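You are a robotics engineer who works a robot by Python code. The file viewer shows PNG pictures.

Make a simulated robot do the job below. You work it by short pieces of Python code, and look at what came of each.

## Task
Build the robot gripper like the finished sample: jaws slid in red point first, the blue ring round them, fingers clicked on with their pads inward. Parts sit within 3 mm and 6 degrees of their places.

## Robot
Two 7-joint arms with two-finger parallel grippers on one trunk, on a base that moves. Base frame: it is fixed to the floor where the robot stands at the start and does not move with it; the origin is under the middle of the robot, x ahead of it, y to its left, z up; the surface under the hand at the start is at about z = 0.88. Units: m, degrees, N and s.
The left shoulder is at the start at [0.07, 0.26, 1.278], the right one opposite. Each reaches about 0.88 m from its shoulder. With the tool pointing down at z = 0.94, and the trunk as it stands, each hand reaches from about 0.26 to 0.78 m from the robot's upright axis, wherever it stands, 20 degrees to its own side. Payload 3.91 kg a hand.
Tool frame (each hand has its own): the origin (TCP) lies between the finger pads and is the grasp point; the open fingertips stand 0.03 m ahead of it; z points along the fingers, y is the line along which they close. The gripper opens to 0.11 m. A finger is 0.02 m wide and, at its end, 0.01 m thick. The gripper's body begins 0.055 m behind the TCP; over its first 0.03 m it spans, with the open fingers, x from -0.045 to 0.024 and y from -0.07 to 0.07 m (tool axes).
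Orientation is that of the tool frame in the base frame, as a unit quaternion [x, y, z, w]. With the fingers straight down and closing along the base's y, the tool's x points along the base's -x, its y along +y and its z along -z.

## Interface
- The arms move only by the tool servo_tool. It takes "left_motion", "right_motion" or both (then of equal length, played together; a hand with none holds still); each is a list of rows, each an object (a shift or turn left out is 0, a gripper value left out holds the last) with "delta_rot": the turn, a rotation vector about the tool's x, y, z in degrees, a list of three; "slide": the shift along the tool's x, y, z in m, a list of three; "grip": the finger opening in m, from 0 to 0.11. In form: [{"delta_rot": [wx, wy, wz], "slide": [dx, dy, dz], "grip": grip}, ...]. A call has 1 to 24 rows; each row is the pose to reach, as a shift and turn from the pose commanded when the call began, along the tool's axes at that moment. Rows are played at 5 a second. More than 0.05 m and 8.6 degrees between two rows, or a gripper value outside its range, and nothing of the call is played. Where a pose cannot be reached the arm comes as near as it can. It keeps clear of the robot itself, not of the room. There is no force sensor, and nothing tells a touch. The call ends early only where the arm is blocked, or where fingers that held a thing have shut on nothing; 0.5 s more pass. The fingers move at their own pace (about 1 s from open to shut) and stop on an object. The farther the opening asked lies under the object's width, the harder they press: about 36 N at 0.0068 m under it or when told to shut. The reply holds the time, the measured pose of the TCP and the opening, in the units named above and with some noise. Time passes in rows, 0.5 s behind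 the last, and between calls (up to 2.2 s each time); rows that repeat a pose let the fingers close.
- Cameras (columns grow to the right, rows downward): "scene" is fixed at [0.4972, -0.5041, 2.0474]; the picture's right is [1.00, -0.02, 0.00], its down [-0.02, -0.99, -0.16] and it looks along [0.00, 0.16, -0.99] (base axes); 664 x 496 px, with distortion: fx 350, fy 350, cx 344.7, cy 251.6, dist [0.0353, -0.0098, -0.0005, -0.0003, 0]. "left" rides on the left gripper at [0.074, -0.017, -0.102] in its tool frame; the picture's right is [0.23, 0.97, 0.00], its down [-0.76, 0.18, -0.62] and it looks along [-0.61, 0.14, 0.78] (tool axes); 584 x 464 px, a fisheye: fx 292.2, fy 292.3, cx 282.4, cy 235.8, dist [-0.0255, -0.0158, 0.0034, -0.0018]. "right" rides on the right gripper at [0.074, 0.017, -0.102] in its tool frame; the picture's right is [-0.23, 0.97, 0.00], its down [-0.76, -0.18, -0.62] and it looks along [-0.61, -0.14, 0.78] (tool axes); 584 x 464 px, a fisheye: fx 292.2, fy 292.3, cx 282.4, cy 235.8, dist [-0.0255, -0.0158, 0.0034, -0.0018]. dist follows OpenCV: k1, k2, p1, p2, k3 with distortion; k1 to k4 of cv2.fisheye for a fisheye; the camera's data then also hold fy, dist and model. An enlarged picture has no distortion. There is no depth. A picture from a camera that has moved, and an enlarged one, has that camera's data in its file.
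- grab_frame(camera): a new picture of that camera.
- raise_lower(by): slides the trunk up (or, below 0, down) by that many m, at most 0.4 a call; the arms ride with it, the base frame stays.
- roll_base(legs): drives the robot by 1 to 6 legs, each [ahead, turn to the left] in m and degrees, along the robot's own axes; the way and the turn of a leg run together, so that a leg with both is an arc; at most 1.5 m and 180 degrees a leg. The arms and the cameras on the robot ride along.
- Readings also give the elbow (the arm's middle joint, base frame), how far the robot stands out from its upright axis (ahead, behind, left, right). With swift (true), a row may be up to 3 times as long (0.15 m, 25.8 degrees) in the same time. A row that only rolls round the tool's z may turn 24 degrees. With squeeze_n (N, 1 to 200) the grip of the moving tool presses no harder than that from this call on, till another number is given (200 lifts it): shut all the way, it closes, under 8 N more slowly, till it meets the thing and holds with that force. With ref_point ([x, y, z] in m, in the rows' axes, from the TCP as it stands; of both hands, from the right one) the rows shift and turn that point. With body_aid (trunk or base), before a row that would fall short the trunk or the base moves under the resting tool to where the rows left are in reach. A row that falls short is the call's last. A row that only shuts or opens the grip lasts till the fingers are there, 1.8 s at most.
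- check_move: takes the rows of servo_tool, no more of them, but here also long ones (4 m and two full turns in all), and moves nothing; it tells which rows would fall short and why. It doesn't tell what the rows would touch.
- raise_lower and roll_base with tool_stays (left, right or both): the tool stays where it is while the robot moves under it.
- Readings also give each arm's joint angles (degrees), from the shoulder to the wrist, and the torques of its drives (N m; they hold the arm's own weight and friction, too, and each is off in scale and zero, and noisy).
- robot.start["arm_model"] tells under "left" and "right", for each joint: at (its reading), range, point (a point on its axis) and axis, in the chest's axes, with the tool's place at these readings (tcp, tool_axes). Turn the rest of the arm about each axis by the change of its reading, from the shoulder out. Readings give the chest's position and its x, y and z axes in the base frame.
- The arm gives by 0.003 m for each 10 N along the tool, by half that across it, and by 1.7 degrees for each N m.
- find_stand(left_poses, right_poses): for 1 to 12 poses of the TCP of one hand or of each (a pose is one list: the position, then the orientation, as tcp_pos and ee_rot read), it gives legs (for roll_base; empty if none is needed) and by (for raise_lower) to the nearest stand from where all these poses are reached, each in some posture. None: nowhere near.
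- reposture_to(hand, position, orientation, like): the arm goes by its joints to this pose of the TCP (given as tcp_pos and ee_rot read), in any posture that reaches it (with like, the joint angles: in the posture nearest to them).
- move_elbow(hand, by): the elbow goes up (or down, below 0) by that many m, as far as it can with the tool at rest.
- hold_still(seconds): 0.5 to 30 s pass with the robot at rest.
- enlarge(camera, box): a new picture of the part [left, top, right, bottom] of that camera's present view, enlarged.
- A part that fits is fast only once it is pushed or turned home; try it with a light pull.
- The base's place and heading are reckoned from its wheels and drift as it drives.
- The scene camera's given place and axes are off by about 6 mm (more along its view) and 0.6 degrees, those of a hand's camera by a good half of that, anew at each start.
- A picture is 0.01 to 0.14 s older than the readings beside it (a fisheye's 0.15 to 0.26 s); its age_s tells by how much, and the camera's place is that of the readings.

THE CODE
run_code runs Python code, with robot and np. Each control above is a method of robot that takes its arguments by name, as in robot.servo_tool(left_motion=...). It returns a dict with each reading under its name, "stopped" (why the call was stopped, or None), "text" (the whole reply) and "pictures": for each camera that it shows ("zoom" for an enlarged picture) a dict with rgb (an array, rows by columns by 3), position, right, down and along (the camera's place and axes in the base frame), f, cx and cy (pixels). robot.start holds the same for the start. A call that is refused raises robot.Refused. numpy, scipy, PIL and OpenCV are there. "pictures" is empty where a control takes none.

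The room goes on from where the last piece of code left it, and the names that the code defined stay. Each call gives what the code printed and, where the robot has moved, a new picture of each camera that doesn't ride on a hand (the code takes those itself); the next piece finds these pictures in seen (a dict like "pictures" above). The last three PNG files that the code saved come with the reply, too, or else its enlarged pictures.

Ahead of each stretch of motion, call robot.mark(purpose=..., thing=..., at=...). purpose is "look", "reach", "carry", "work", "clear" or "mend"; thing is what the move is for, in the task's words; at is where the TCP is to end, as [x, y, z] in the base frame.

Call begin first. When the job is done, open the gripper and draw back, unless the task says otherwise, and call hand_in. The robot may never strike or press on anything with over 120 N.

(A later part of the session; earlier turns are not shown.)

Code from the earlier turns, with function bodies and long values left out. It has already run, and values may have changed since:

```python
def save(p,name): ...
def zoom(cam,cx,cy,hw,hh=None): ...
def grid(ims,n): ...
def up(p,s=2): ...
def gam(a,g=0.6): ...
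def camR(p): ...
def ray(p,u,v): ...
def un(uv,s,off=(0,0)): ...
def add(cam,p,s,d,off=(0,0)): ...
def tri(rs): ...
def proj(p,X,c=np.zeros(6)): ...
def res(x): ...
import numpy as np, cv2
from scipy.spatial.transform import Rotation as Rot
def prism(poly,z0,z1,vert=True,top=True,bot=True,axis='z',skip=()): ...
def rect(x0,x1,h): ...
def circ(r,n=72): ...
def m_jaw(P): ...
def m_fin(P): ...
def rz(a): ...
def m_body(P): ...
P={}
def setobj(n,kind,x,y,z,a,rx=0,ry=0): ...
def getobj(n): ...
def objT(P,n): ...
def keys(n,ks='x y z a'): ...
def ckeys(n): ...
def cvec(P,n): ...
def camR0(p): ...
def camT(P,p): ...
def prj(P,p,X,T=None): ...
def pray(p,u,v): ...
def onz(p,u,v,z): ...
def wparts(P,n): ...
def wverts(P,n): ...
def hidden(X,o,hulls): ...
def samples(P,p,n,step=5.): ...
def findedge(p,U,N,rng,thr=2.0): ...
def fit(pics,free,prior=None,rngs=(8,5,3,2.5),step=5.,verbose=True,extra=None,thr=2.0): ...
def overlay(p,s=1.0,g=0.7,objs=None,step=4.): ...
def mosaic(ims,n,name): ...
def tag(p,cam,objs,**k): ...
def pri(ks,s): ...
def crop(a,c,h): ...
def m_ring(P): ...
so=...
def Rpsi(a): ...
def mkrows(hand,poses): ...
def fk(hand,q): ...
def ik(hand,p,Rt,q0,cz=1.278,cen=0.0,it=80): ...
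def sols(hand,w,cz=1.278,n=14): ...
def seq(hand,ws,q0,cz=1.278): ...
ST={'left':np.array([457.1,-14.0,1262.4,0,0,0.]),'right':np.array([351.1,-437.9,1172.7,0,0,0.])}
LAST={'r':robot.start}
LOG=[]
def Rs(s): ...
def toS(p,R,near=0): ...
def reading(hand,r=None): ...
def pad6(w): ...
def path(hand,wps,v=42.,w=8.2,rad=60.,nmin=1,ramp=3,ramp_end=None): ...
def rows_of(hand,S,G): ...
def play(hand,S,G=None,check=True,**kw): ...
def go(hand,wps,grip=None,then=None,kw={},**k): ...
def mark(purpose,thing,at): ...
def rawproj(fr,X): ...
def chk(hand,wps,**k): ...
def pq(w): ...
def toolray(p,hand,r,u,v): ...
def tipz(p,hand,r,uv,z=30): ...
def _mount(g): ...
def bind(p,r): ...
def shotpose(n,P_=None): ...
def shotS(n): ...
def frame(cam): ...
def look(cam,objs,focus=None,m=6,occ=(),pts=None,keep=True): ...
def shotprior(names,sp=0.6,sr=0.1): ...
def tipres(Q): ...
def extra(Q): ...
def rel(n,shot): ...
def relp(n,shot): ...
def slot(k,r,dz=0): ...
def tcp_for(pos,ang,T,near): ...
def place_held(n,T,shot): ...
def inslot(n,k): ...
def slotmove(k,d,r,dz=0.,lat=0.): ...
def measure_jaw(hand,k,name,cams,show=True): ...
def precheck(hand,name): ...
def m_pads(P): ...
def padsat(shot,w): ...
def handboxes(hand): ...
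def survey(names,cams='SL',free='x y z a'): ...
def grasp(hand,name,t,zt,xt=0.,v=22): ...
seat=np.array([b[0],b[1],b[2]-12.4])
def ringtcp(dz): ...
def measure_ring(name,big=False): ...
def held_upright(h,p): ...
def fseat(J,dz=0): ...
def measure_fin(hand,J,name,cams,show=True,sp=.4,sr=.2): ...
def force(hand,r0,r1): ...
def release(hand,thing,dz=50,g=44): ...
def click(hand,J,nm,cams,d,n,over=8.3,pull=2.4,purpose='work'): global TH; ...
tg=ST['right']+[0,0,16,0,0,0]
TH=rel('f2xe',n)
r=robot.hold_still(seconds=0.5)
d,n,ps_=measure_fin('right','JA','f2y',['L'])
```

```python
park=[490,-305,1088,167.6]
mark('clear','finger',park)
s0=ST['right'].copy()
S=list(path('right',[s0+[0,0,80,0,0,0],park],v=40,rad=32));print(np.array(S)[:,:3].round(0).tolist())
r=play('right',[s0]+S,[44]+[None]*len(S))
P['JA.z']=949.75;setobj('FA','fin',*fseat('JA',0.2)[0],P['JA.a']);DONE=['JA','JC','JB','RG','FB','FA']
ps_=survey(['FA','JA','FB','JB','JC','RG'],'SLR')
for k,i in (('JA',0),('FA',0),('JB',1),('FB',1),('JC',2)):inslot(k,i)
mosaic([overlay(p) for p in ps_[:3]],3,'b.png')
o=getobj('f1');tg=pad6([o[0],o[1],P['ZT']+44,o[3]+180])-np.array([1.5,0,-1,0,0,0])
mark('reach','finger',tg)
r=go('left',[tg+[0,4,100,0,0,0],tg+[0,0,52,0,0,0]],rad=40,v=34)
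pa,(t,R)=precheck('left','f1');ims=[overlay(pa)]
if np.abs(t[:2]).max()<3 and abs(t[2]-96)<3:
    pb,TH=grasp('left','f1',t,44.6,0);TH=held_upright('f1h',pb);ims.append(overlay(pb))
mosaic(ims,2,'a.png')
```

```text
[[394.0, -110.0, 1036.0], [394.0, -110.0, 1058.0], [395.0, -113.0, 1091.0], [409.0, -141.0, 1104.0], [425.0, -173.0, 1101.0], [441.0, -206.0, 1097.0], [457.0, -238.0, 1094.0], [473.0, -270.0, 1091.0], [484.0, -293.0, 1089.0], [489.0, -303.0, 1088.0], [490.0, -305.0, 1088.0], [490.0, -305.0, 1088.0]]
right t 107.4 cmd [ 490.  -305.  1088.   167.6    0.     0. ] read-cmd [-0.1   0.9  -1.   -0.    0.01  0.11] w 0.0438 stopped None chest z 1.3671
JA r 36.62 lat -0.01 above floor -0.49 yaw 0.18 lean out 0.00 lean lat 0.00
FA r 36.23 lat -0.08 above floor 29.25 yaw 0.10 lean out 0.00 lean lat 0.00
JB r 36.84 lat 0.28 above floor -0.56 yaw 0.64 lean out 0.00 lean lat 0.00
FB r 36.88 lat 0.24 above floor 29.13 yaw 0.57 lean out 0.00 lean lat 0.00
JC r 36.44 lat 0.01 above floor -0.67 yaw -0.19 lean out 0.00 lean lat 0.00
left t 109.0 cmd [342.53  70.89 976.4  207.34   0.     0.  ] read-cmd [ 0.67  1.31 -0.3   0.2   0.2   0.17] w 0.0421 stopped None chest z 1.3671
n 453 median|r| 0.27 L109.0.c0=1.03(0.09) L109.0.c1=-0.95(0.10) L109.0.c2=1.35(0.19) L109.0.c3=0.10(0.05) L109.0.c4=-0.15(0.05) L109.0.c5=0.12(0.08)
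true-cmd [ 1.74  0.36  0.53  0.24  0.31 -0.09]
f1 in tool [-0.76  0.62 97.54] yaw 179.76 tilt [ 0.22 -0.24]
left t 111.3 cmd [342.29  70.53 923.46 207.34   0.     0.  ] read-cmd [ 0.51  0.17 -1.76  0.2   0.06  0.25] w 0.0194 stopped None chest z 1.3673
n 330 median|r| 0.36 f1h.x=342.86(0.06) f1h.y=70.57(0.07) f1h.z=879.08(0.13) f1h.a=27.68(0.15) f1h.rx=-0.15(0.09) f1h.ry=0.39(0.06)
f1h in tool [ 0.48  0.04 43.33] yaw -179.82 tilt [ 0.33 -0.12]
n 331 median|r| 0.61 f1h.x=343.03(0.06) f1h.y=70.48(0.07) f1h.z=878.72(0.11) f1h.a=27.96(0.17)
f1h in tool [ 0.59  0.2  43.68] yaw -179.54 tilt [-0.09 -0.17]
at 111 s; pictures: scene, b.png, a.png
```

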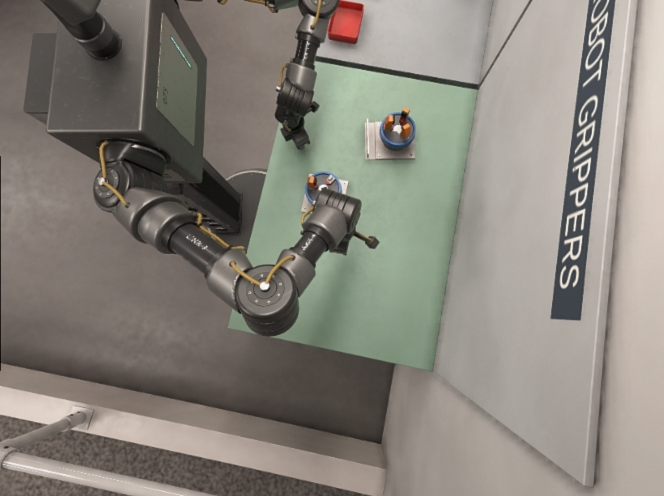

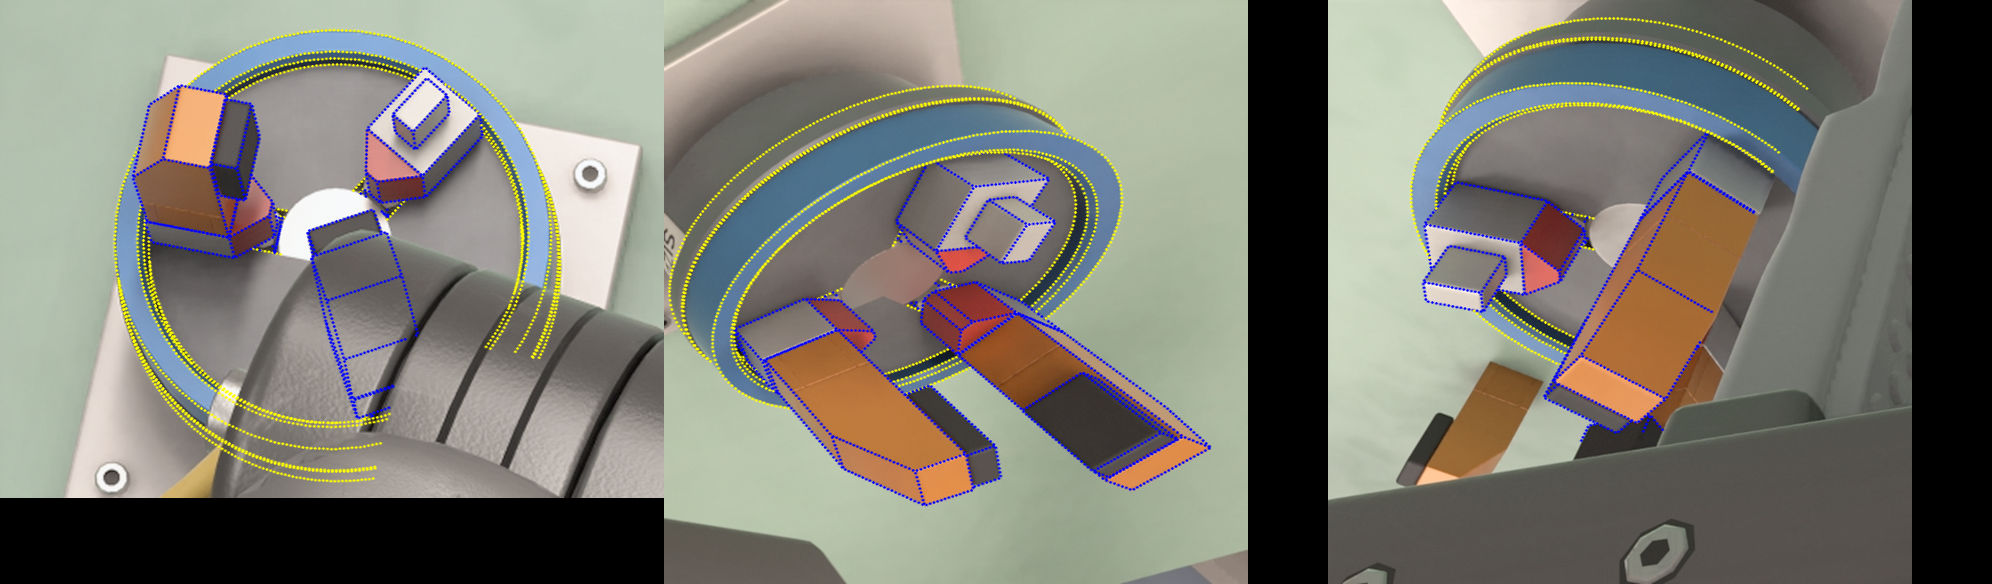

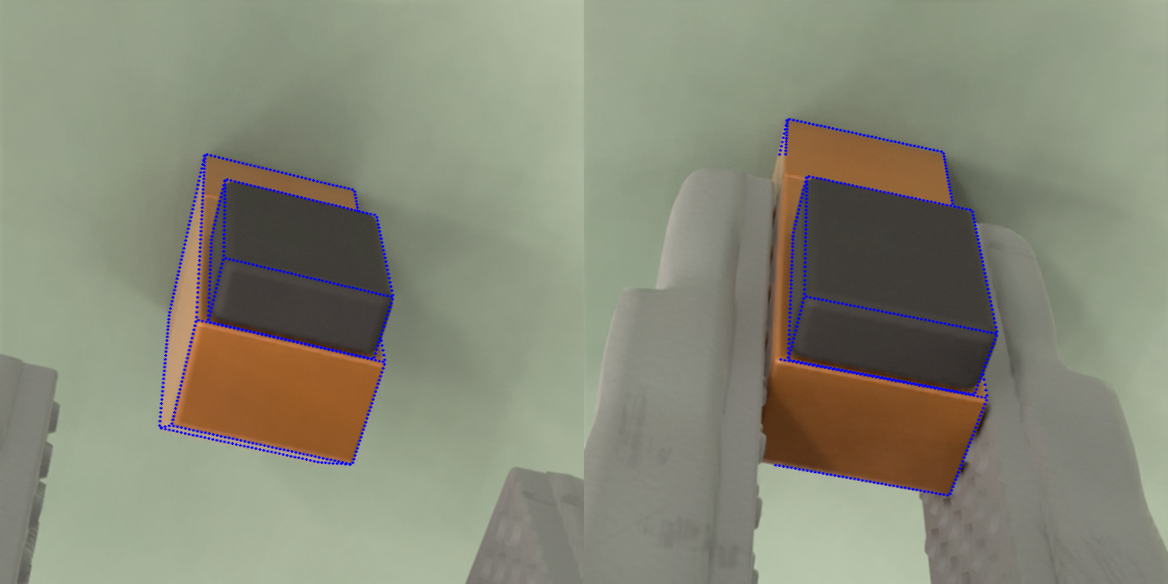

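```python
TH=(np.array([0.53,0.08,43.55]),Rot.from_rotvec(np.radians([0,-0.1,0])).as_matrix()@np.diag([1.,-1,-1]))
off=np.array([1.5,0.1,-0.6,0,0,0])
tg=tcp_for(*fseat('JC',17),TH,48)-off;print(tg)
mark('carry','finger',tcp_for(*fseat('JC'),TH,48))
s0=ST['left']
wps=[s0+[2,-3,75,-30,0,0],tg+[-14,22,36,24,0,0],tg]
S=path('left',wps,rad=[50,34],v=30,w=8.55,ramp=2.5);print(len(S),S[:,:4].round(0).tolist())
r=go('left',wps,rad=[50,34],v=30,w=8.55,ramp=2.5);print(r['left_joint angles'])
d,n,ps_=measure_fin('left','JC','f1a',['R'])
```

```text
[ 452.8643  -91.0422 1040.3737   47.5072   -0.0737    0.0675]
23 [[342.0, 70.0, 930.0, 205.0], [343.0, 70.0, 944.0, 199.0], [344.0, 68.0, 964.0, 191.0], [347.0, 64.0, 980.0, 182.0], [351.0, 58.0, 993.0, 174.0], [357.0, 50.0, 1004.0, 165.0], [363.0, 41.0, 1013.0, 157.0], [370.0, 31.0, 1020.0, 149.0], [377.0, 20.0, 1026.0, 140.0], [385.0, 9.0, 1032.0, 132.0], [392.0, -2.0, 1038.0, 124.0], [400.0, -13.0, 1044.0, 115.0], [407.0, -24.0, 1050.0, 107.0], [415.0, -34.0, 1057.0, 98.0], [422.0, -45.0, 1063.0, 90.0], [429.0, -56.0, 1066.0, 82.0], [436.0, -65.0, 1066.0, 73.0], [442.0, -74.0, 1062.0, 65.0], [448.0, -83.0, 1053.0, 57.0], [451.0, -88.0, 1045.0, 51.0], [453.0, -90.0, 1041.0, 48.0], [453.0, -91.0, 1040.0, 48.0], [453.0, -91.0, 1040.0, 48.0]]
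left t 116.2 cmd [ 452.86  -91.04 1040.37   47.51   -0.07    0.07] read-cmd [ 0.64 -0.26 -1.07  0.14  0.13  0.08] w 0.0194 stopped None chest z 1.3671
[100.3, -17.8, -119.6, 82.7, -58.5, 13.9, -120.5]
f1a rel seat: inward -0.03 left 0.10 up 17.29 yaw 0.71 lean [0.06 0.21] | jaw [454.31 -91.1  949.8  587.07]
f1a in tool [ 0.42 -0.04 43.57] yaw -179.91 tilt [ 0.23 -0.01]
true-cmd [ 1.63 -0.16 -0.07  0.18  0.09  0.19]
at 116 s; pictures: scene, a.png
```

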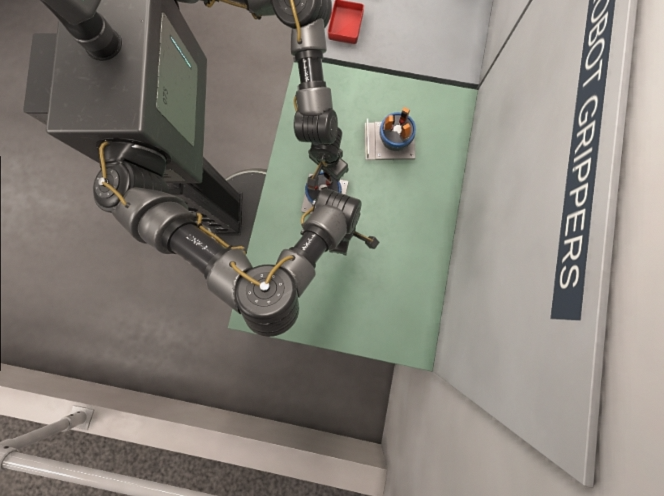

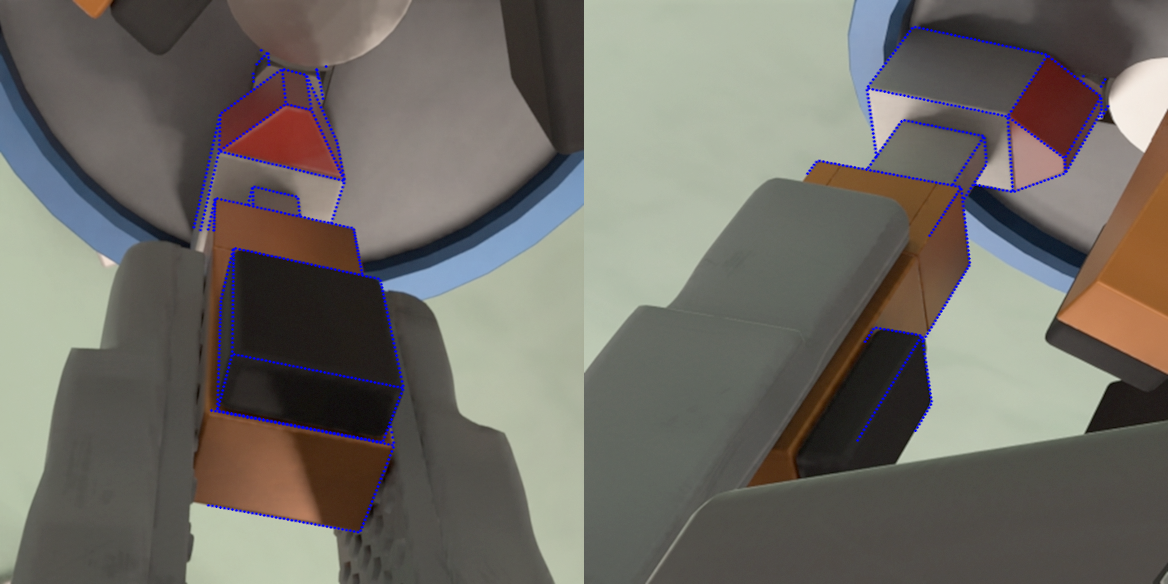

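```python
d,n=click('left','JC','f1',['R'],d,n,pull=2.5)
for h,s_,r_ in LOG[-4:]:print(r_['t'],s_[2].round(1),r_['left_joint torques'])
```

```text
left t 117.8 cmd [ 452.79  -91.01 1029.08   47.51   -0.07    0.07] read-cmd [ 1.41  1.11 -0.88  0.29  0.13  0.08] w 0.0194 stopped None chest z 1.3677
f1c rel seat: inward 0.09 left 0.29 up 5.97 yaw 0.87 lean [0.06 0.29] | jaw [454.35 -91.42 949.78 587.09]
f1c in tool [ 0.43  0.02 43.63] yaw -179.74 tilt [ 0.21 -0.07]
true-cmd [ 1.85 -0.78 -0.07  0.19  0.12  0.19]
left t 119.7 cmd [ 452.72  -90.88 1014.82   47.51   -0.07    0.07] read-cmd [ 1.38  1.58  6.58  0.5  -0.03 -0.11] w 0.0194 stopped None chest z 1.3674
f1d rel seat: inward 0.00 left 0.15 up 0.18 yaw 0.34 lean [-0.08  0.03] | jaw [454.16 -91.28 949.69 587.58]
f1d in tool [ 0.68 -0.03 43.49] yaw -179.86 tilt [ 0.01 -0.03]
true-cmd [ 1.68 -0.32  8.2   0.28  0.01 -0.01]
[ -0.1  -1.  -20.4]
give 8.26182029538927
left t 121.2 cmd [ 452.72  -90.88 1025.58   47.51   -0.07    0.07] read-cmd [ 0.78  0.68 -2.88  0.29  0.07 -0.07] w 0.0194 stopped None chest z 1.3674
f1e rel seat: inward -0.06 left 0.16 up 0.25 yaw 0.17 lean [-0.01  0.17] | jaw [454.04 -91.3  950.36 587.74]
f1e in tool [ 0.66 -0.02 43.53] yaw -179.81 tilt [-0.01 -0.04]
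true-cmd [ 1.64 -0.44 -1.79  0.22  0.16  0.03]
[-0.2 -0.4  0.6] held back 1.7264806092001663
116.2 1040.4 [20.22, 1.62, 6.1, -1.96, -0.03, -0.07, 0.08]
117.8 1029.1 [21.13, 1.34, 6.46, -1.16, 0.12, -0.02, 0.05]
119.7 1014.8 [13.22, 0.25, 2.54, 0.32, 0.42, -0.3, 0.07]
121.2 1025.6 [20.98, 1.53, 7.19, -1.3, 0.19, 0.18, 0.02]
at 121 s; pictures: scene, a.png
```

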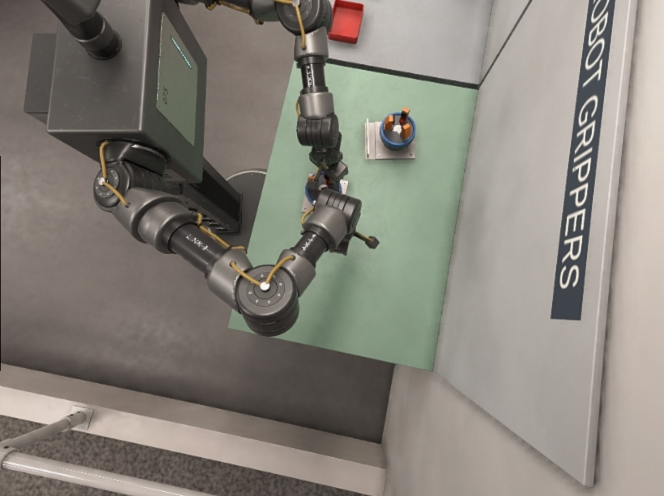

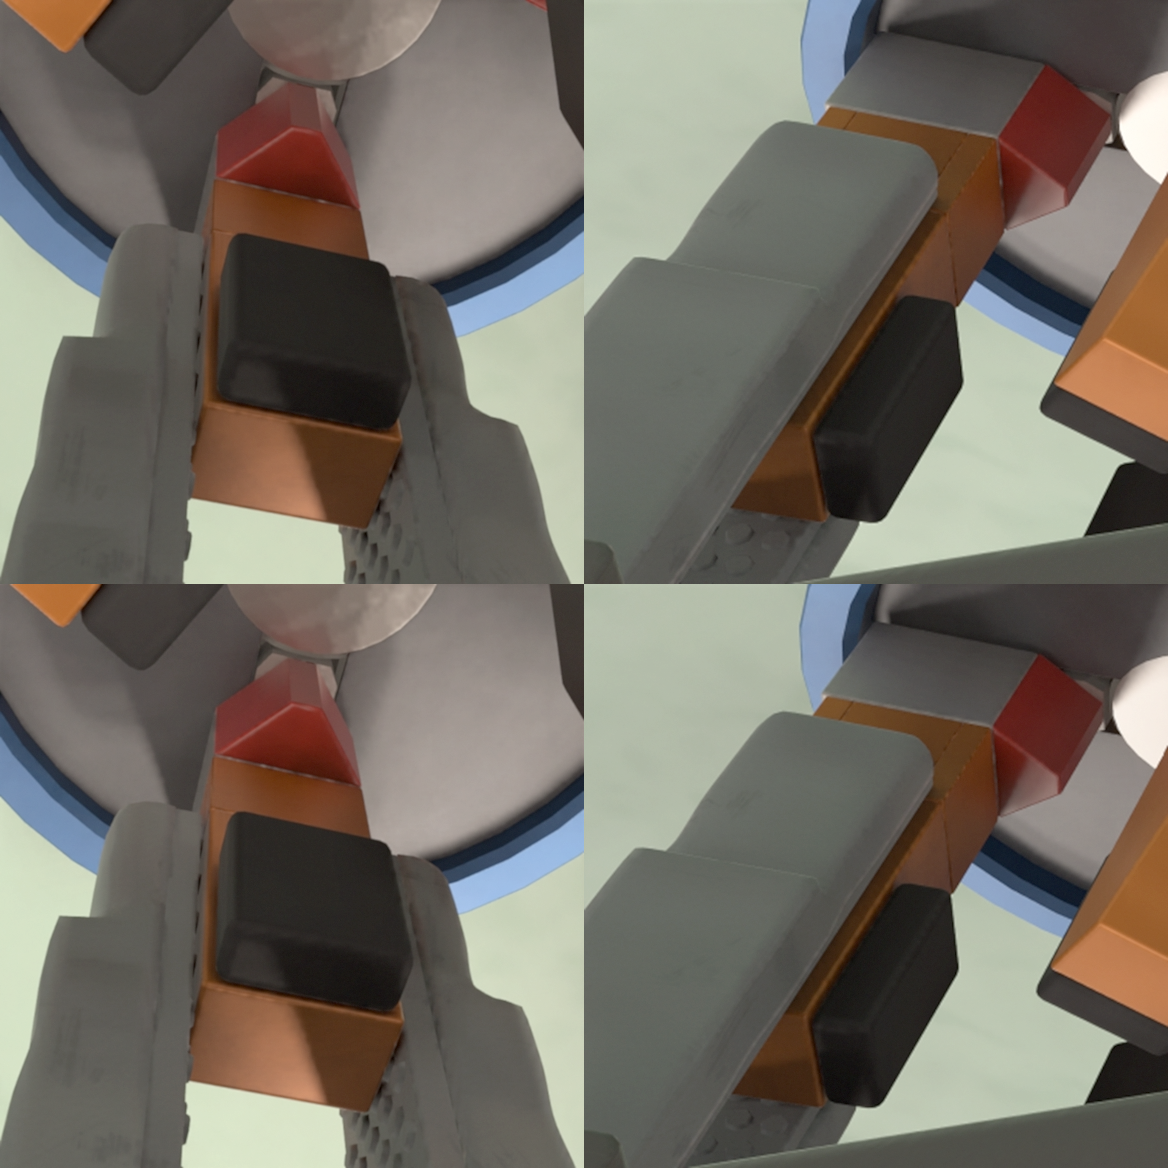

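```python
park=[385,15,1165,47.5]
mark('clear','finger',park)
s0=ST['left'].copy()
S=list(path('left',[s0+[0,0,90,0,0,0],park],v=40,rad=40))
r=play('left',[s0]+S,[48]+[None]*len(S))
P['JC.z']=949.7;setobj('FC','fin',*fseat('JC',0.2)[0],P['JC.a']);DONE=['JA','JC','JB','RG','FB','FA','FC']
ps_=survey(['FA','JA','FB','JB','FC','JC','RG'],'SLR')
for k,i in (('JA',0),('FA',0),('JB',1),('FB',1),('JC',2),('FC',2)):inslot(k,i)
print('ring',getobj('RG')-np.r_[seat,0,0,0])
old={k:getobj(k) for k in so};p=look('S',so,occ=['sb'],keep=False);fit([p],sum([keys(k,'x y') for k in so],[]),verbose=False,rngs=(6,3));print('sample moved',max(np.abs(getobj(k)-old[k]).max() for k in so))
mosaic([overlay(q) for q in ps_[:3]],3,'a.png');mosaic([ps_[1]['rgb'],p['rgb']],2,'b.png')
```

```text
left t 124.0 cmd [ 385.    15.  1165.    47.5    0.     0. ] read-cmd [ 1.   -1.2  -0.7  -0.21  0.   -0.  ] w 0.0476 stopped None chest z 1.3677
JA r 36.37 lat 0.12 above floor -0.02 yaw 0.15 lean out 0.00 lean lat 0.00
FA r 36.27 lat -0.13 above floor 29.13 yaw -0.15 lean out 0.00 lean lat 0.00
JB r 36.95 lat 0.18 above floor -0.51 yaw 0.02 lean out 0.00 lean lat 0.00
FB r 36.83 lat 0.24 above floor 29.02 yaw 0.57 lean out 0.00 lean lat 0.00
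JC r 36.37 lat -0.11 above floor -0.62 yaw -0.49 lean out 0.00 lean lat 0.00
FC r 35.93 lat -0.08 above floor 29.11 yaw -0.68 lean out 0.00 lean lat 0.00
ring [-0.3414 -0.3447 -0.3309  0.      0.0796  0.0396]
sample moved 0.32616654139999923
at 124 s; pictures: scene, a.png, b.png
```

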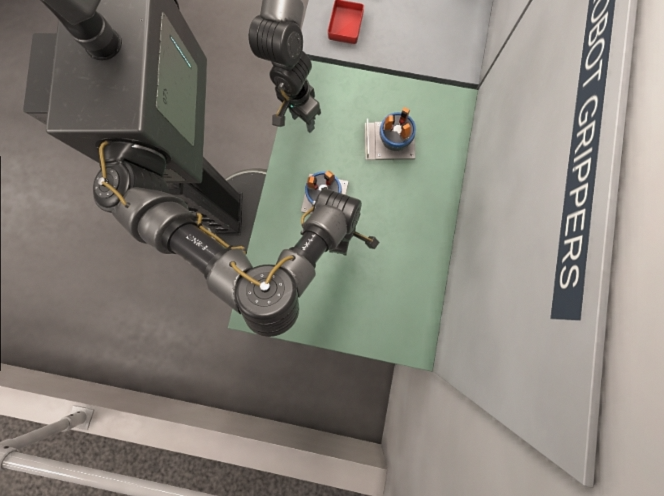

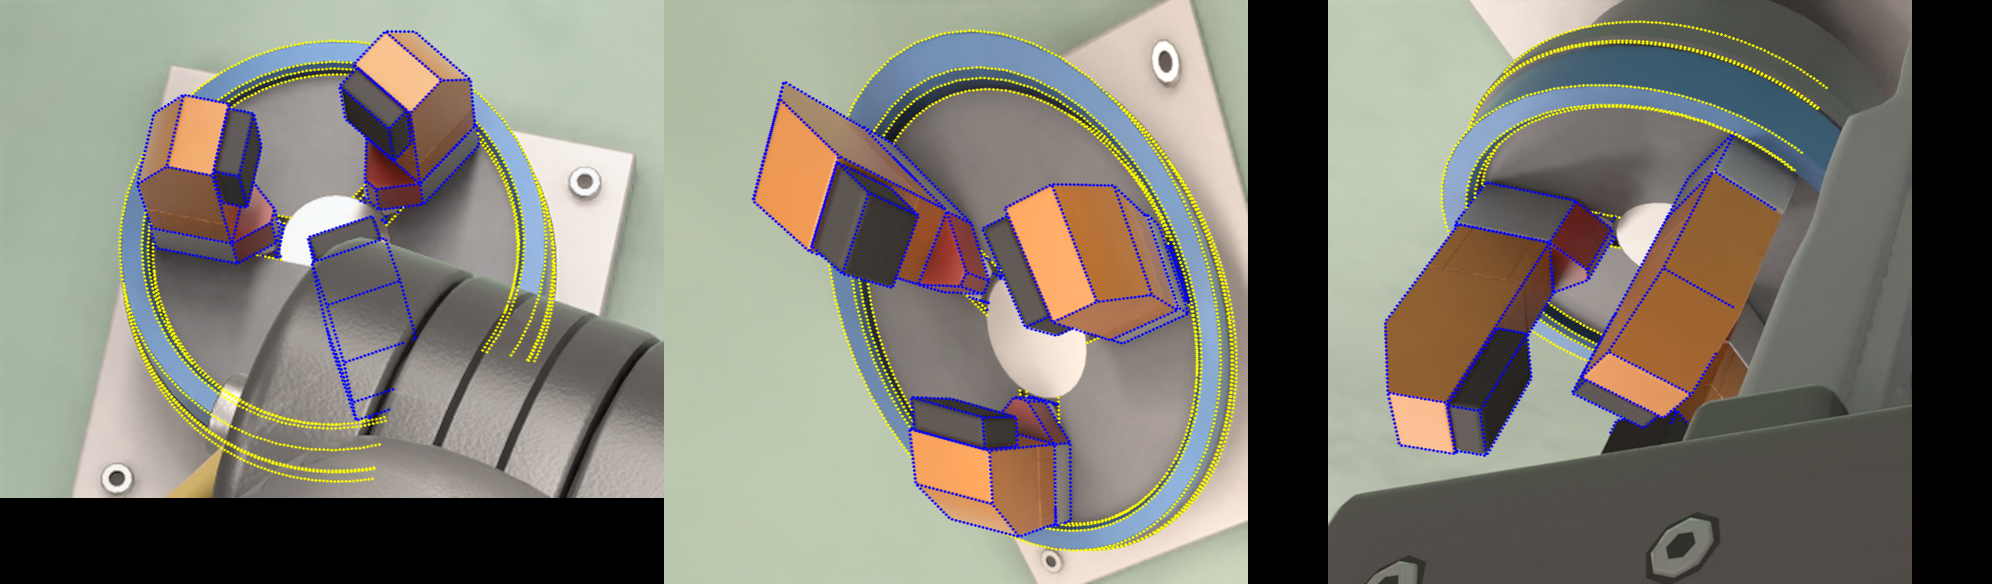

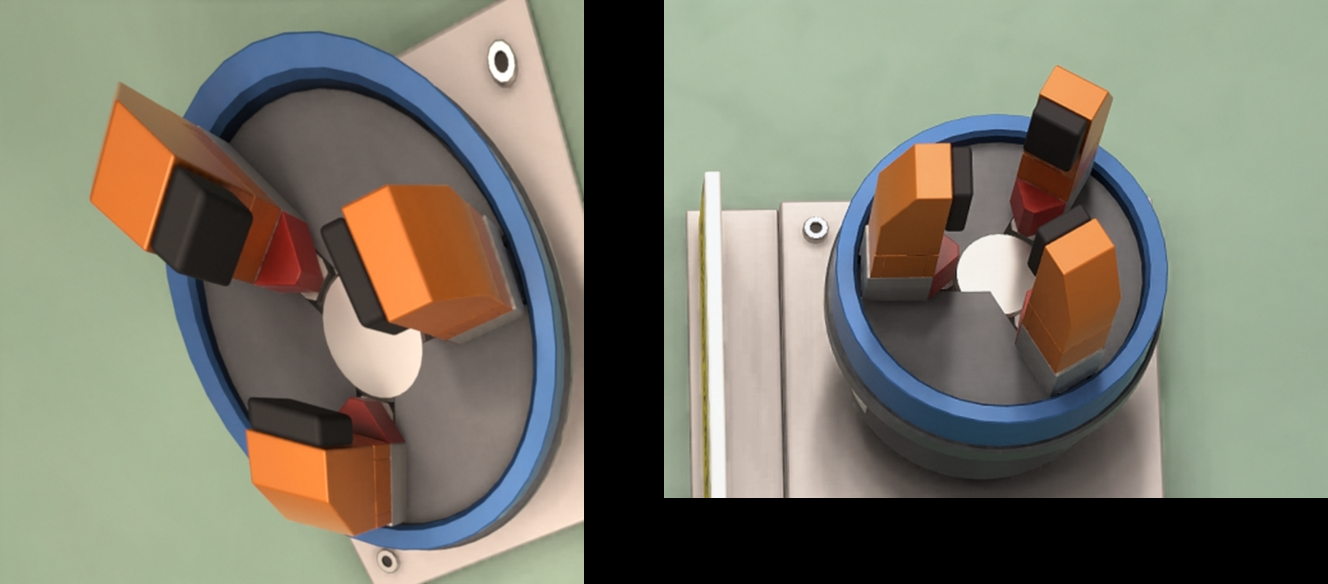

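Request:
hand_in()

```text
Handed in.
```

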